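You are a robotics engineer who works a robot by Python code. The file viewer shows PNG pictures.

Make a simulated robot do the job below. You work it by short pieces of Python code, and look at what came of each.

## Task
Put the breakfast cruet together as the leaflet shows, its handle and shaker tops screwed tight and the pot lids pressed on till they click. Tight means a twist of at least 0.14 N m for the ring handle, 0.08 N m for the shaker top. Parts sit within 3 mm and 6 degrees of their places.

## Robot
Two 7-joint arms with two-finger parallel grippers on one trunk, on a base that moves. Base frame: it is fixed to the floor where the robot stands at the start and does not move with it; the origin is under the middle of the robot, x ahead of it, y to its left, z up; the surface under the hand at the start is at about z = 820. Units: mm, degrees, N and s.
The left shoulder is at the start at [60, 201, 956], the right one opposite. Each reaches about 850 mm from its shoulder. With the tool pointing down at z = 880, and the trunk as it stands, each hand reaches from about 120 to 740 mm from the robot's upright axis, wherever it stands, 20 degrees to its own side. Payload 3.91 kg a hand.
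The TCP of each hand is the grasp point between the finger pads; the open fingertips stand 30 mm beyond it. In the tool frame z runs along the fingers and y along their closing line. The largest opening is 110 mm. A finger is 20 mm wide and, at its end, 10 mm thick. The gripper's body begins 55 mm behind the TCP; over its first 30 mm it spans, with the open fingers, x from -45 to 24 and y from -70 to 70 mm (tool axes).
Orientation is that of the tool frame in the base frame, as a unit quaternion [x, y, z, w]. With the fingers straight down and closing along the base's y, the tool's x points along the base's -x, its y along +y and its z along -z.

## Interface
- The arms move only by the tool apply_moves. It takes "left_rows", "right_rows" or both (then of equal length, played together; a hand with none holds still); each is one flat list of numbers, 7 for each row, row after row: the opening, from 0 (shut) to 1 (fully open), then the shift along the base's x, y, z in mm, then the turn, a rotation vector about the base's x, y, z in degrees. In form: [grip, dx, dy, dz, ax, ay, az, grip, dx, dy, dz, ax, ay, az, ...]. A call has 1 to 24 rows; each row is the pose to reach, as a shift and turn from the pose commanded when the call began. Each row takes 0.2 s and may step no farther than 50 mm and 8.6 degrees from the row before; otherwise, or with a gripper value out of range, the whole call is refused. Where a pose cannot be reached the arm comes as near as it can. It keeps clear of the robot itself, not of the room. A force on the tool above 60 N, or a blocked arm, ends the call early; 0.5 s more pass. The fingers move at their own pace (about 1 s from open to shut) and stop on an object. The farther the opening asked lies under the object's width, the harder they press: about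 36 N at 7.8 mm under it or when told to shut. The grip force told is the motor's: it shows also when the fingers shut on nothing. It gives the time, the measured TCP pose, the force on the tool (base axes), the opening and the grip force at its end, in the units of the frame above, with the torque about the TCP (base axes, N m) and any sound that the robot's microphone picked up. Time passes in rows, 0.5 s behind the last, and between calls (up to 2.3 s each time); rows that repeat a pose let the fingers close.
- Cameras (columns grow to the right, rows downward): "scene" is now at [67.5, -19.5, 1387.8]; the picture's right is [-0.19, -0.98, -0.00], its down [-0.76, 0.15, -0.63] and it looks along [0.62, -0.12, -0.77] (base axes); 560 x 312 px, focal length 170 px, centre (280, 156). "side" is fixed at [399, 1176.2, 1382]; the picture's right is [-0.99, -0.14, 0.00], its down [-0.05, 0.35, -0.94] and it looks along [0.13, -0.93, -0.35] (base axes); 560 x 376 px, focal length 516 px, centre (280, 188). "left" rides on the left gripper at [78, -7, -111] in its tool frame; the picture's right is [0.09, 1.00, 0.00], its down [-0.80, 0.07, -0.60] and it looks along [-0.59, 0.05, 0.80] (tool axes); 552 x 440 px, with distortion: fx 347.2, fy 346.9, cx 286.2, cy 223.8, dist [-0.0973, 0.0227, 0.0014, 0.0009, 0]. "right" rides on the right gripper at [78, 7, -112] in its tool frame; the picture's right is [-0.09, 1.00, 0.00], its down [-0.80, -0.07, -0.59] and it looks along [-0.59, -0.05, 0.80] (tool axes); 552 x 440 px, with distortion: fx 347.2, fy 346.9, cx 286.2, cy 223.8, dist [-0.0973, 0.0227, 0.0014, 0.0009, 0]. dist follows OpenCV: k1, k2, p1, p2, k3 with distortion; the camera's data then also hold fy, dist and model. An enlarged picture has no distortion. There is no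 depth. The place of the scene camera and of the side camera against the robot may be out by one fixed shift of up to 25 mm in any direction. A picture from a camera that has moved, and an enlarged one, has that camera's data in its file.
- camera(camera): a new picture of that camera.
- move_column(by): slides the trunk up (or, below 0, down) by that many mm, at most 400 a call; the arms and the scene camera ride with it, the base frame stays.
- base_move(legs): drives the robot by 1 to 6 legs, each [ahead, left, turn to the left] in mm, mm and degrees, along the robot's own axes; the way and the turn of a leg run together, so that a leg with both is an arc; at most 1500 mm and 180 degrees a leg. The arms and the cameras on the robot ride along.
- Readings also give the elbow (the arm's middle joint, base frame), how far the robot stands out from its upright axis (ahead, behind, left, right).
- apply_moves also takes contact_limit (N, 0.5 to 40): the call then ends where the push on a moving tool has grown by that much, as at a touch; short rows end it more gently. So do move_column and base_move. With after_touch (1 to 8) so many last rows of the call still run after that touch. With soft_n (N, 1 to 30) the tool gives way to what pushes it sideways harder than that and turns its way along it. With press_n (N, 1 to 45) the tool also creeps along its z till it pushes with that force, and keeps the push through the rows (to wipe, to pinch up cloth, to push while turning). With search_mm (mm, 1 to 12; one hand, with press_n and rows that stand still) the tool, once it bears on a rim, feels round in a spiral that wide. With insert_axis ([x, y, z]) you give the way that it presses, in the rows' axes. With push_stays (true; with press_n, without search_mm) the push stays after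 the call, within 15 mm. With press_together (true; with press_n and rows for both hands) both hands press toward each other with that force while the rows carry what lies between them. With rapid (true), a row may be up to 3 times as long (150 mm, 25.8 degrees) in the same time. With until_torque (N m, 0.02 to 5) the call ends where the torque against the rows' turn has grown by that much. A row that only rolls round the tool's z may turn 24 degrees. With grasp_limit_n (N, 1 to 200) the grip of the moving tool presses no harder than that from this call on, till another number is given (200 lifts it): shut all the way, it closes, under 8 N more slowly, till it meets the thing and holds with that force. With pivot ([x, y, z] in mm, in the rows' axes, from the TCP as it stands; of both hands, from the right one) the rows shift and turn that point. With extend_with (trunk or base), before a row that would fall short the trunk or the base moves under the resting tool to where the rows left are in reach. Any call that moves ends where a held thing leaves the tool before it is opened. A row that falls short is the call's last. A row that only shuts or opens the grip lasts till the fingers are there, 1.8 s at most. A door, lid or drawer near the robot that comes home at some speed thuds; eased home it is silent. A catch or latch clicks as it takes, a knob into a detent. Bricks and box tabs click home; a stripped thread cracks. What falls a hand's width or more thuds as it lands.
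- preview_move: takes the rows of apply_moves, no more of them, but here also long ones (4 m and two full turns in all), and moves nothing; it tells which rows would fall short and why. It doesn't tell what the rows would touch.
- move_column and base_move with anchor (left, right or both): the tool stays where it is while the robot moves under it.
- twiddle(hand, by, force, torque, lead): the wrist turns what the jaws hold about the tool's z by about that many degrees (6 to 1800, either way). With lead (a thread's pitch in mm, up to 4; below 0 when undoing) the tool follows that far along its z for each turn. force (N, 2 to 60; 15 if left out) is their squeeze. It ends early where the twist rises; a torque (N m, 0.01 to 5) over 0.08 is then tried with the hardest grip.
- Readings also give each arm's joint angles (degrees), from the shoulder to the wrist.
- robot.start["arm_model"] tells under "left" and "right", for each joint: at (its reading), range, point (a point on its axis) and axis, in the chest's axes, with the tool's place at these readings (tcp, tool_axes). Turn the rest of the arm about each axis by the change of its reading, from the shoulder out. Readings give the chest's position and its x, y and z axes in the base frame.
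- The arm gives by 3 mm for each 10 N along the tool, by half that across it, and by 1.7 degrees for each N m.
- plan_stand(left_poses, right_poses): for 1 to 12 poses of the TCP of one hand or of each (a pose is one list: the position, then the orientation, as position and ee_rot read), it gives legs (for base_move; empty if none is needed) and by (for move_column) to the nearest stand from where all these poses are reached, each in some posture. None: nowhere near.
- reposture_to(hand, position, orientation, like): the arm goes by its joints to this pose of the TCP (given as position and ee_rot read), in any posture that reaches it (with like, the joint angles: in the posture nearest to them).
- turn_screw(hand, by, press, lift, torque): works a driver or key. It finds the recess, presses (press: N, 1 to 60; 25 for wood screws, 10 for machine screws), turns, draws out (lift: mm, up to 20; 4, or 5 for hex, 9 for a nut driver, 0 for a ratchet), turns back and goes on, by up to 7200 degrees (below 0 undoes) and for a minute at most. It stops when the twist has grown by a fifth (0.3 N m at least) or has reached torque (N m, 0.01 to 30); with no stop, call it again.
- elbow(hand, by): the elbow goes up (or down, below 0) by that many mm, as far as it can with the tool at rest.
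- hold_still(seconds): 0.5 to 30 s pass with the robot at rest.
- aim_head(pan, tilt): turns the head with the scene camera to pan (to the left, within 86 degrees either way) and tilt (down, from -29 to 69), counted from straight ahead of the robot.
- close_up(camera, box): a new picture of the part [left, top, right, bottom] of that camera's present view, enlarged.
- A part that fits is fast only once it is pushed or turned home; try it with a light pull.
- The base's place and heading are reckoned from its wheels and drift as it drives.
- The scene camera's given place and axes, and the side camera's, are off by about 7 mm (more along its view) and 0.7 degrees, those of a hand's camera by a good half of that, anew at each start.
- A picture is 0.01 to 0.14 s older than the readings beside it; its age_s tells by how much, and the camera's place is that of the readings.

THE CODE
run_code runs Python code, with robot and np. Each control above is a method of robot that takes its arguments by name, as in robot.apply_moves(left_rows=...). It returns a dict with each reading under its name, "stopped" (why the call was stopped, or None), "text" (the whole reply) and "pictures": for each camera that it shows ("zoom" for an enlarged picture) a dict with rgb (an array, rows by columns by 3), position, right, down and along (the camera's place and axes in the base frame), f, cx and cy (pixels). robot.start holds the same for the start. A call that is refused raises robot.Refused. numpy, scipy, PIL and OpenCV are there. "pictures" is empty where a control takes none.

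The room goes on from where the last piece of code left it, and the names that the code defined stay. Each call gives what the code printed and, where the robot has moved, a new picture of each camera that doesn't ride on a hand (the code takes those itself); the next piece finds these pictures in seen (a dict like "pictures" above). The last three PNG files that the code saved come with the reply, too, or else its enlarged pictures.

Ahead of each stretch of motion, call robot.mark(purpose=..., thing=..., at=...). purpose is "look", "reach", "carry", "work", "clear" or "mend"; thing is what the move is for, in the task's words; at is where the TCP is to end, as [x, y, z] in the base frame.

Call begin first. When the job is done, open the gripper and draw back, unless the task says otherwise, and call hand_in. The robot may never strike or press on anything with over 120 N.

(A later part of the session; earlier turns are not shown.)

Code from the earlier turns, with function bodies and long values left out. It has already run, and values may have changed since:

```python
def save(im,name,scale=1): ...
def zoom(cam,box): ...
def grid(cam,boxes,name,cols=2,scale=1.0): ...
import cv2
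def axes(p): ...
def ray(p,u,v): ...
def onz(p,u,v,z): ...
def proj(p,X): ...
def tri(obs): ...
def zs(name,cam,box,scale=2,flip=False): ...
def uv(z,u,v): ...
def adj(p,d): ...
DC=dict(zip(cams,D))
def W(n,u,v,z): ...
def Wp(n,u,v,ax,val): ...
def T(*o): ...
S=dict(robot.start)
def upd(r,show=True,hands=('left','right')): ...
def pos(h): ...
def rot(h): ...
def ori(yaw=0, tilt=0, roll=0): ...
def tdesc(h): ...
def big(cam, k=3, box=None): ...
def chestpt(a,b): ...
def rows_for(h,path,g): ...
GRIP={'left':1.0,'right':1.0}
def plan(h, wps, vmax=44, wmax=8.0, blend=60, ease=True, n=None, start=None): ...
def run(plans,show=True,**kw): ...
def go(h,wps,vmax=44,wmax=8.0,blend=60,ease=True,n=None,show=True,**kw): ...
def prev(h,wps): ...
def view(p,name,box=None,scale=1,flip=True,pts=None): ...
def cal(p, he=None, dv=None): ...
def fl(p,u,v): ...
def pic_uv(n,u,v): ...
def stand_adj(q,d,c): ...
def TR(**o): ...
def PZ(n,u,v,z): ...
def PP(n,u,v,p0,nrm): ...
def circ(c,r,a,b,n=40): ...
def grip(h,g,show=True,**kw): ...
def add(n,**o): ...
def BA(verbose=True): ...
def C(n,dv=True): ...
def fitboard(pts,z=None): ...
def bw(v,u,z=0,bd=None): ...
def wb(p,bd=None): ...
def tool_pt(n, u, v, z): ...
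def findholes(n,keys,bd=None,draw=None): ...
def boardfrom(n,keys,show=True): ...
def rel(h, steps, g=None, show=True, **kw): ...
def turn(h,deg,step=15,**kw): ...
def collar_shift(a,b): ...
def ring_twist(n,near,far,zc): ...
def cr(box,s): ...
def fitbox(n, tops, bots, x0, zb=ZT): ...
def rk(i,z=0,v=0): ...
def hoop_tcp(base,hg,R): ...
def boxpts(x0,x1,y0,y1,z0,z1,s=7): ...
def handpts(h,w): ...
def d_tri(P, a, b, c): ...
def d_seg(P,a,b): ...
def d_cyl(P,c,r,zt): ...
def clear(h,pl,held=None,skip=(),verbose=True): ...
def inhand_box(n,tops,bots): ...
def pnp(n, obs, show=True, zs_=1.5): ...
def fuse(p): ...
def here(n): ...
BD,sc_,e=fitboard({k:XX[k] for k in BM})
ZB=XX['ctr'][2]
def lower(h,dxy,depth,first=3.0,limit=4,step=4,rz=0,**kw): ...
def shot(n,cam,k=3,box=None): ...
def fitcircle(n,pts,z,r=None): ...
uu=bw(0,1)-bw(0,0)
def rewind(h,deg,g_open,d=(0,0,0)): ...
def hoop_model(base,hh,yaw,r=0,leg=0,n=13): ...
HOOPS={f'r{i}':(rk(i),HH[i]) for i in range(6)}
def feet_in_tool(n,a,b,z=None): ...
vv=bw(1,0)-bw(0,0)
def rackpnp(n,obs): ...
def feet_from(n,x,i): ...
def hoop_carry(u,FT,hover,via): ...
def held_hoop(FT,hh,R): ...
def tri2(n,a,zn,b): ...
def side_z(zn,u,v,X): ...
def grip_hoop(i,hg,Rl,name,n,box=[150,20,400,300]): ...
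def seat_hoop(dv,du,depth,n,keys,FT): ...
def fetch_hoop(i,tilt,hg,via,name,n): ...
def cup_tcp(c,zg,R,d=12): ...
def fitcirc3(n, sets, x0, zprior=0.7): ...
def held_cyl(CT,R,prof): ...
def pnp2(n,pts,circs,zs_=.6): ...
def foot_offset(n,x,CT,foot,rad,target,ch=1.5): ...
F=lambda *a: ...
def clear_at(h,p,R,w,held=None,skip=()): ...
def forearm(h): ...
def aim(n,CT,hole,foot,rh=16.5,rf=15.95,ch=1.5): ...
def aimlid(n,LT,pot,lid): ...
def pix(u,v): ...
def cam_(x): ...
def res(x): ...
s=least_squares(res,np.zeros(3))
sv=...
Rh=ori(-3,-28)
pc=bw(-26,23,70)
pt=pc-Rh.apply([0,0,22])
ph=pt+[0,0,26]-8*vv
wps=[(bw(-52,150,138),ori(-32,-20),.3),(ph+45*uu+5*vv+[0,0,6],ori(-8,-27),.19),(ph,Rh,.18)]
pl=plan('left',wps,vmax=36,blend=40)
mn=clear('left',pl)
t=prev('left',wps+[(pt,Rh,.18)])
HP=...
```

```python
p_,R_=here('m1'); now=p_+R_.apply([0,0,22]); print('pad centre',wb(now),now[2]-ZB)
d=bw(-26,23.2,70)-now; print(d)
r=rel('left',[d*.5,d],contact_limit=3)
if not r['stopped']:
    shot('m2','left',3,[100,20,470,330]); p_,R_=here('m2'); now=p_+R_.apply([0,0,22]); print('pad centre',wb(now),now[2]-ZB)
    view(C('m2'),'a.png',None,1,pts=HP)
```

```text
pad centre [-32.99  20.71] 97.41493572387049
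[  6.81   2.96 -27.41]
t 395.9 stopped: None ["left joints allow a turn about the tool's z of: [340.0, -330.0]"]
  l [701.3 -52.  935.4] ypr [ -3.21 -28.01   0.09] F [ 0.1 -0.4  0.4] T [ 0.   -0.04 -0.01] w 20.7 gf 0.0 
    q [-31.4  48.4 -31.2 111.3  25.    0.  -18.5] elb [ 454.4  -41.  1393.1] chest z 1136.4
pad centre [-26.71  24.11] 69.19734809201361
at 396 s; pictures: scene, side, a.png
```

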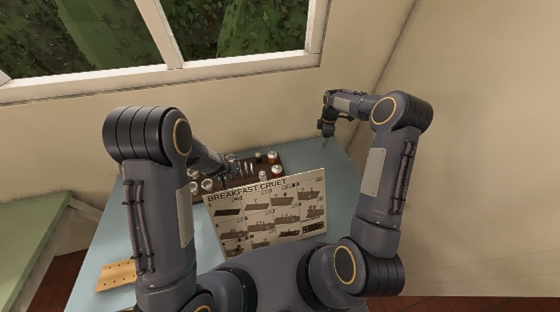

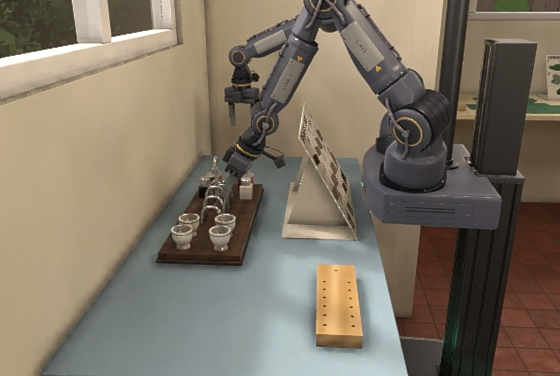

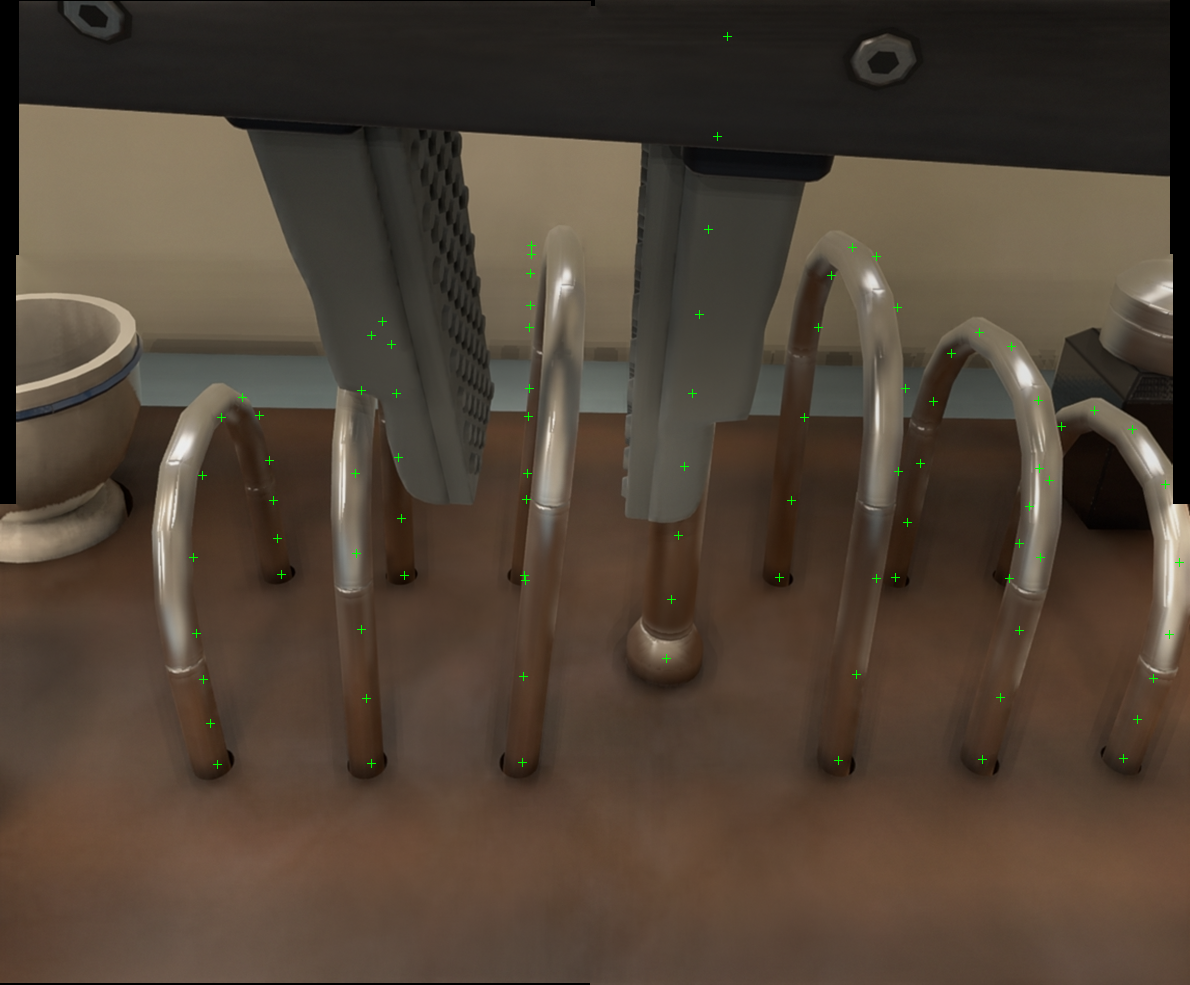

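```python
rows=[]
for g,s_ in((.13,1.0),(.09,2.5),(.07,4.0),(.07,5.2)): rows+=[g]+list(map(float,s_*uu))+[0,0,0]
r=upd(robot.apply_moves(left_rows=rows,contact_limit=3),True,('left',)); GRIP['left']=.07
shot('m3','left',3,[100,20,470,330]); p_,R_=here('m3'); now=p_+R_.apply([0,0,22]); print('pad centre',wb(now),now[2]-ZB)
view(C('m3'),'a.png',None,1,pts=HP)
```

```text
t 397.1 stopped: None ["left joints allow a turn about the tool's z of: [340.0, -330.0]"]
  l [699.3 -48.1 934.7] ypr [ -2.96 -27.91   0.03] F [-0.2  0.   0. ] T [-0.02  0.04  0.04] w 8.8 gf 0.1 
    q [-30.3  47.9 -30.7 111.7  24.4  -0.3 -18.9] elb [ 456.2  -34.3 1392.6] chest z 1136.4
pad centre [-27.66  28.45] 69.11282945401251
at 397 s; pictures: scene, side, a.png
```

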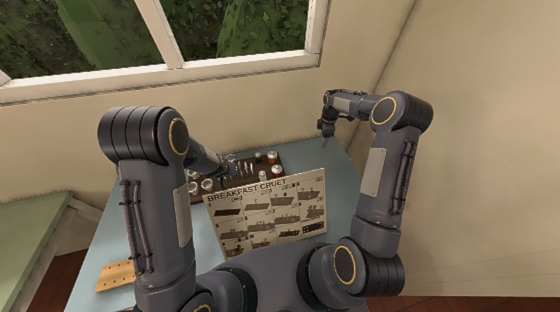

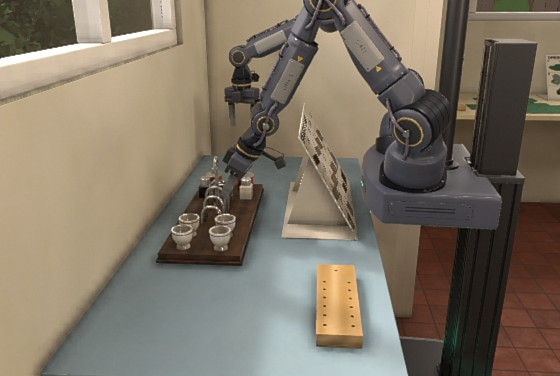

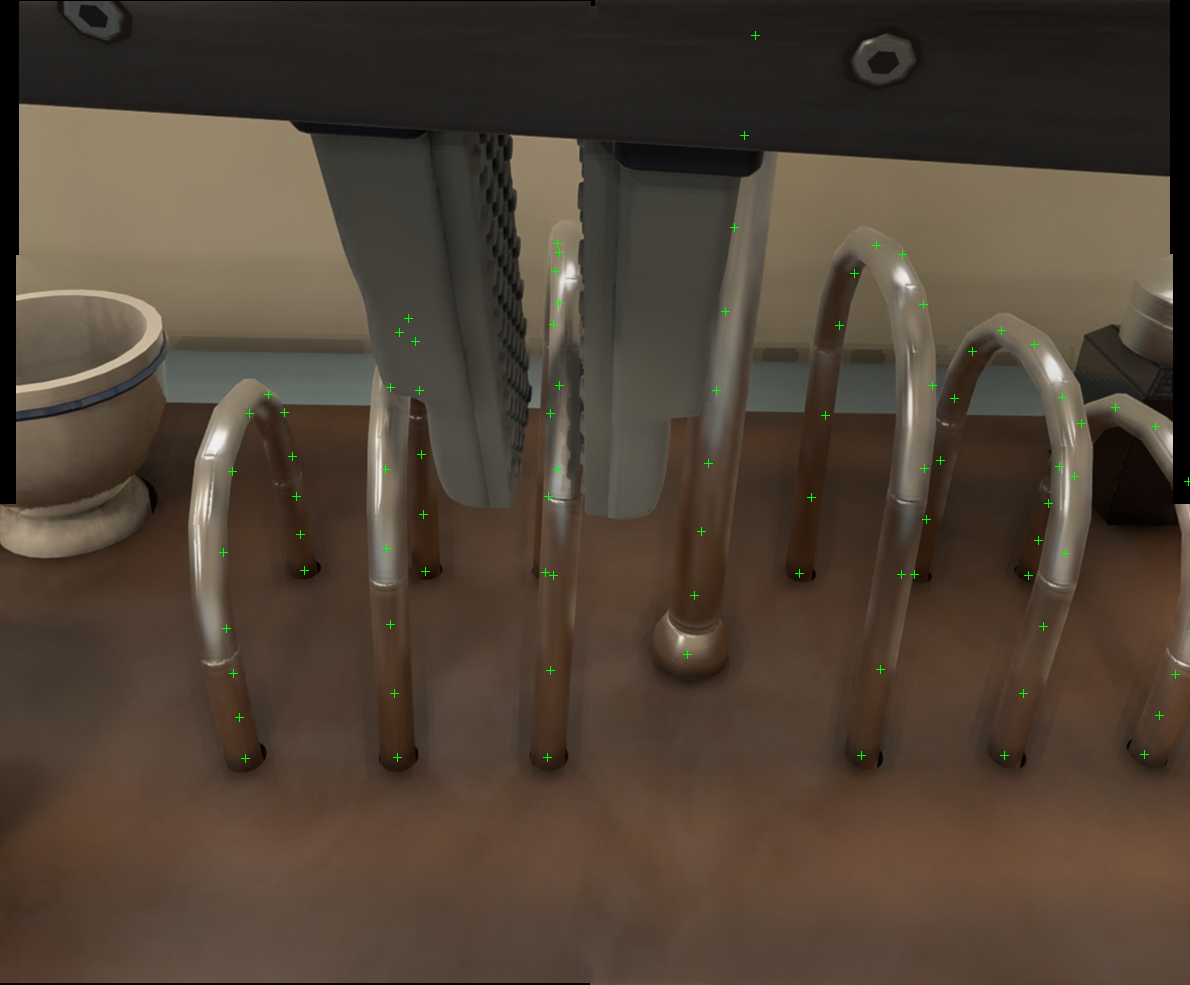

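```python
robot.mark(purpose='clear',thing='tall hoop',at=list(pos('left')))
r=grip('left',.15)
shot('m4','left',3,[100,20,470,330]); view(C('m4'),'a.png',None,1,pts=HP)
```

```text
t 397.8 stopped: None ["left joints allow a turn about the tool's z of: [340.0, -330.0]"]
  l [699.7 -47.7 935.7] ypr [ -3.18 -27.91  -0.04] F [-0.1 -0.8  0.7] T [-0.01 -0.01  0.  ] w 16.6 gf 0.1 
    q [-30.3  47.9 -30.9 111.6  24.4  -0.1 -19. ] elb [ 455.5  -33.9 1393.6] chest z 1136.4
at 398 s; pictures: scene, side, a.png
```

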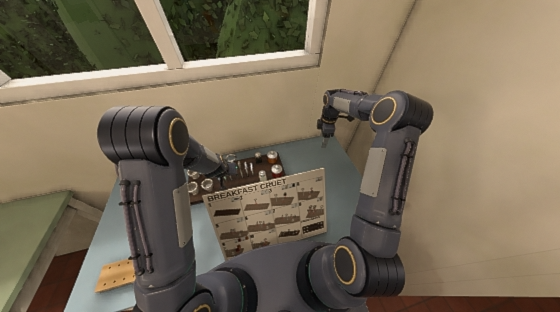

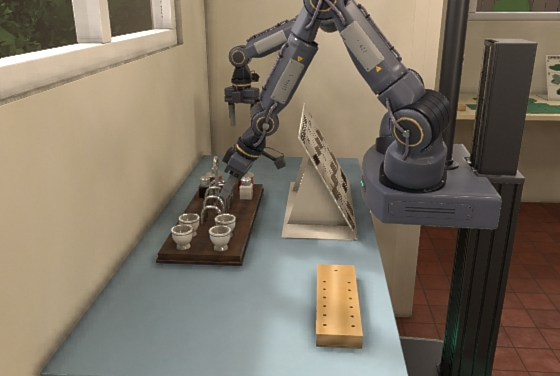

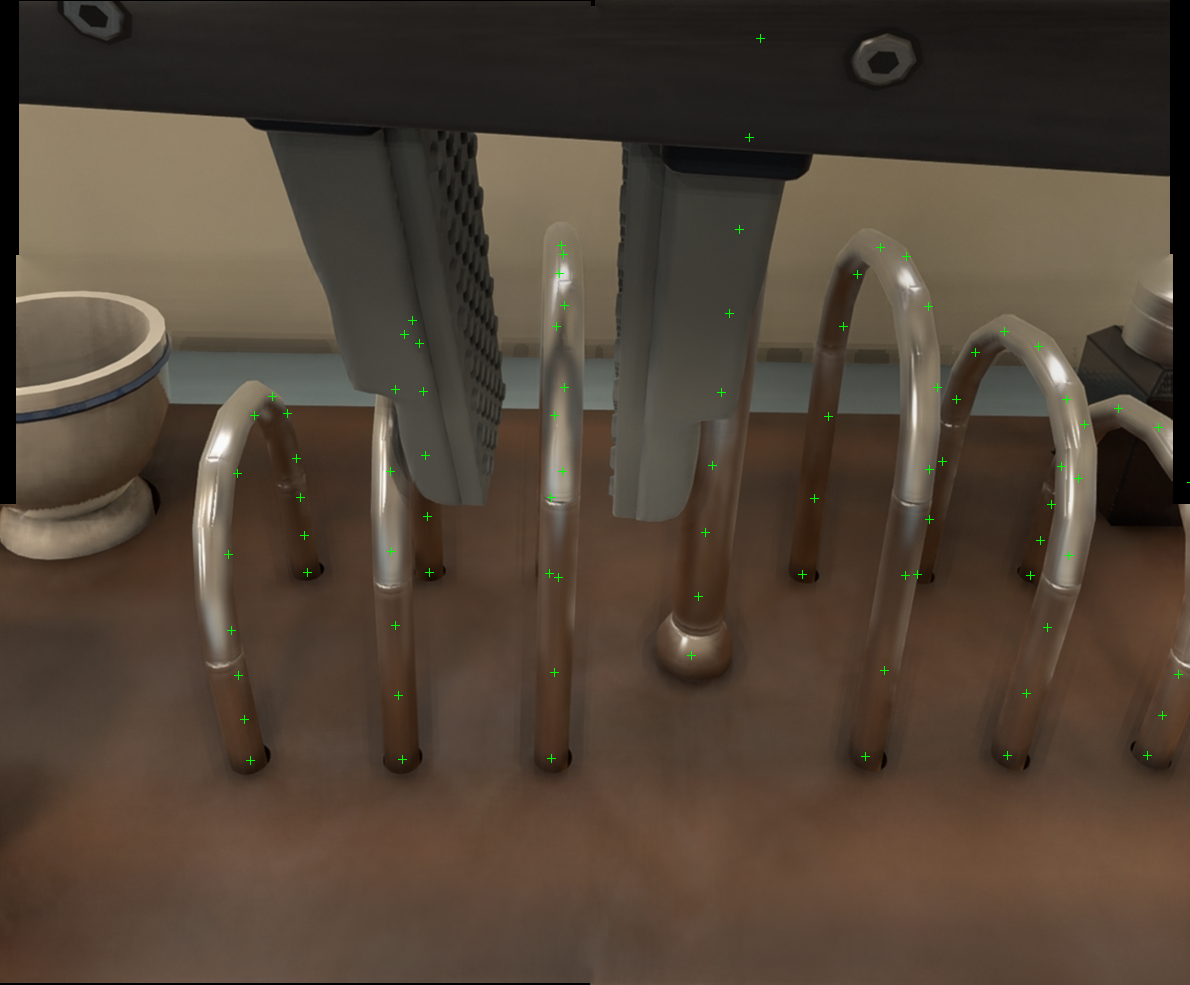

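```python
p0=pos('left'); rest=np.array([650,190,1040.])
wps=[(p0+[0,0,32]-8*vv,None,.15),(ph+50*uu+5*vv+[0,0,10],ori(-8,-27),.2),(bw(-52,150,142),ori(-30,-20),.42),(rest,ori(-38,-14),.6)]
pl=plan('left',wps,vmax=36,blend=30); mn=clear('left',pl,skip=('b+1',)); clear('left',pl); t=prev('left',wps); print(t[:100])
if mn>5 and t.startswith('every'):
    robot.mark(purpose='clear',thing='tall hoop',at=list(rest))
    r=run({'left':pl})
    z_=big('scene',6,[178,135,300,215]); q=adj(z_,np.r_[np.array(DC['scene'])[:3]+s.x,np.array(DC['scene'])[3:]])
    im2=cv2.resize(z_['rgb'],None,fx=2,fy=2,interpolation=cv2.INTER_CUBIC)
    for u,v in proj(q,HP): cv2.circle(im2,(int(round((u+.5)*2-.5)),int(round((v+.5)*2-.5))),1,(0,255,0),-1)
    save(im2[150:800],'a.png',1)
    zs('s9','side',[150,145,290,270],2)
```

```text
left 10 rows; near: {'leaflet': (28.8, 2), 'stem': (16.6, 0), 'ring': (25.5, 0), 'b-1': (33.3, 0), 'b+2': (8.9, 0), 'b+3': (36.7, 0)}
left 10 rows; near: {'leaflet': (28.8, 2), 'stem': (16.6, 0), 'ring': (25.5, 0), 'b+1': (5.0, 0), 'b-1': (33.3, 0), 'b+2': (8.9, 0), 'b+3': (36.7, 0)}
every row is in reach
t 400.7 stopped: None ["left joints allow a turn about the tool's z of: [150.0, -280.0]"]
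  l [ 650.6  191.4 1039. ] ypr [-37.82 -14.06  -0.28] F [-0.6  0.7  0.5] T [ 0.03 -0.01 -0.01] w 66.0 gf 0.1 
    q [  7.6  23.7 -21.9  95.    5.2  48.  -69.5] elb [ 374.5  132.4 1422.5] chest z 1136.4
at 401 s; pictures: scene, side, a.png, s9.png
```

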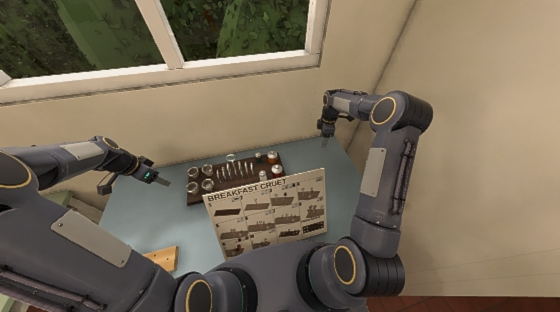

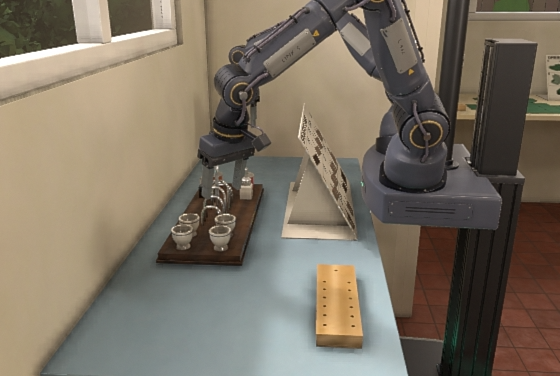

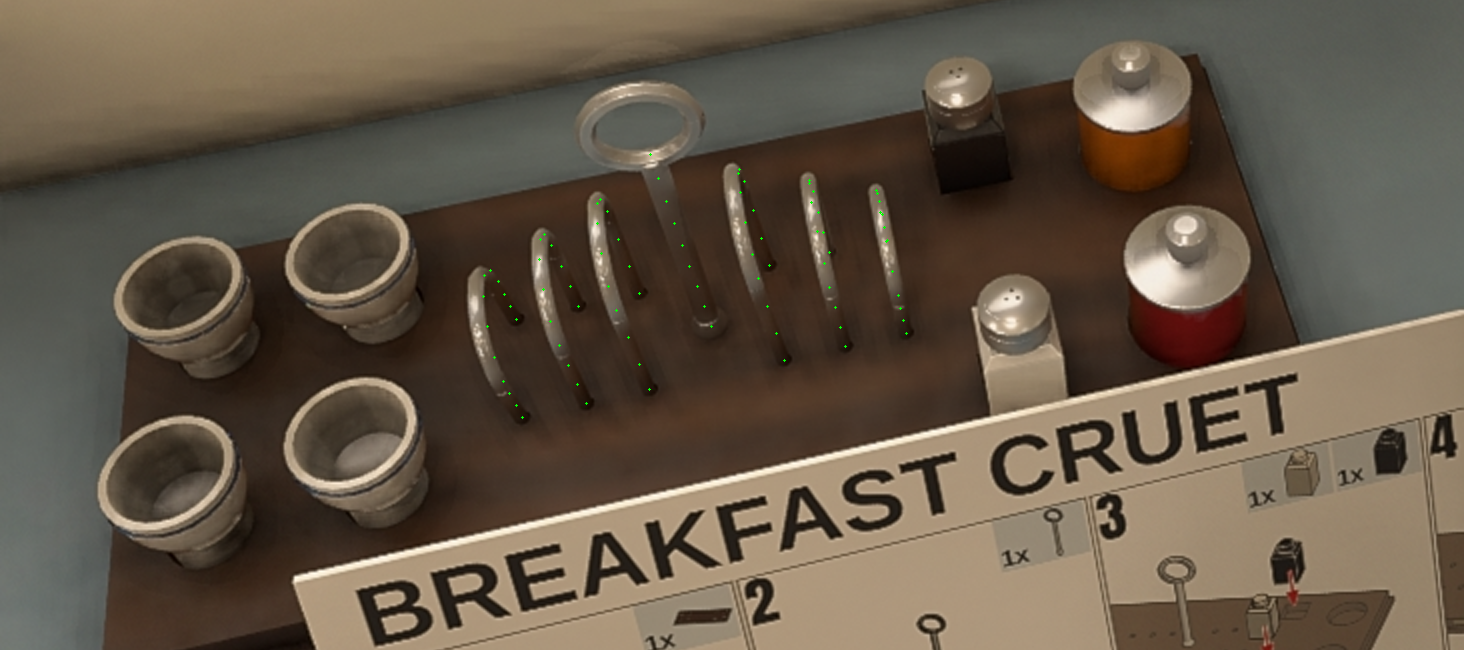

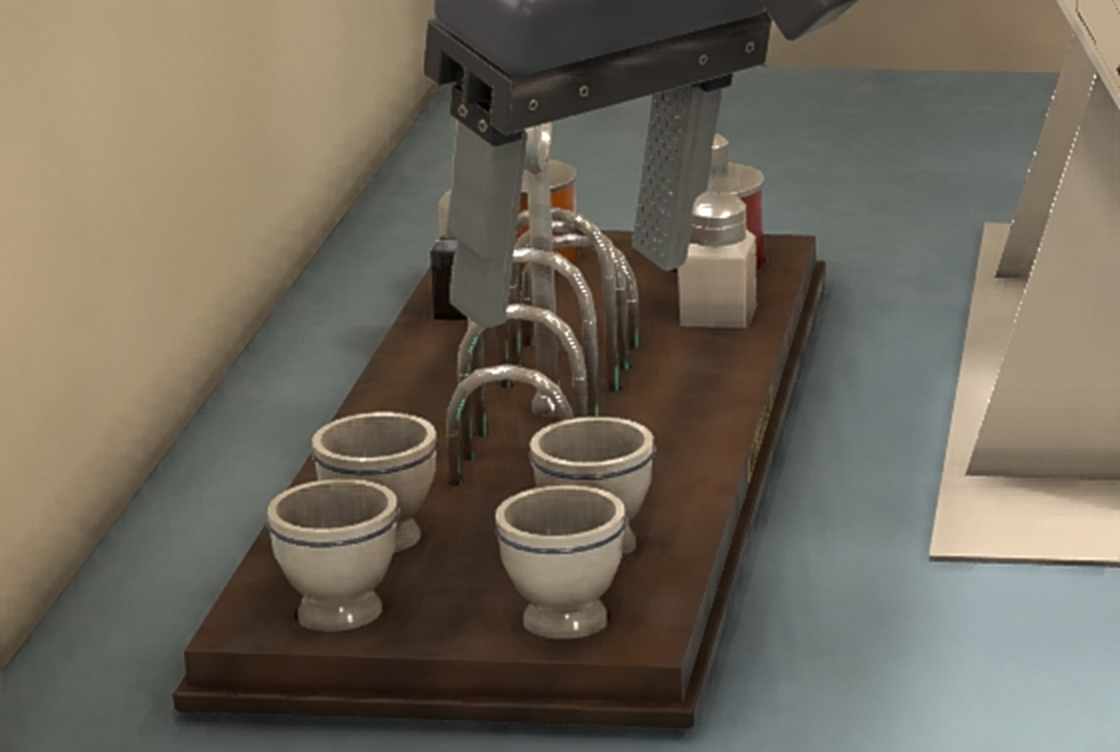

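Request:
hand_in()

```text
Handed in.
```

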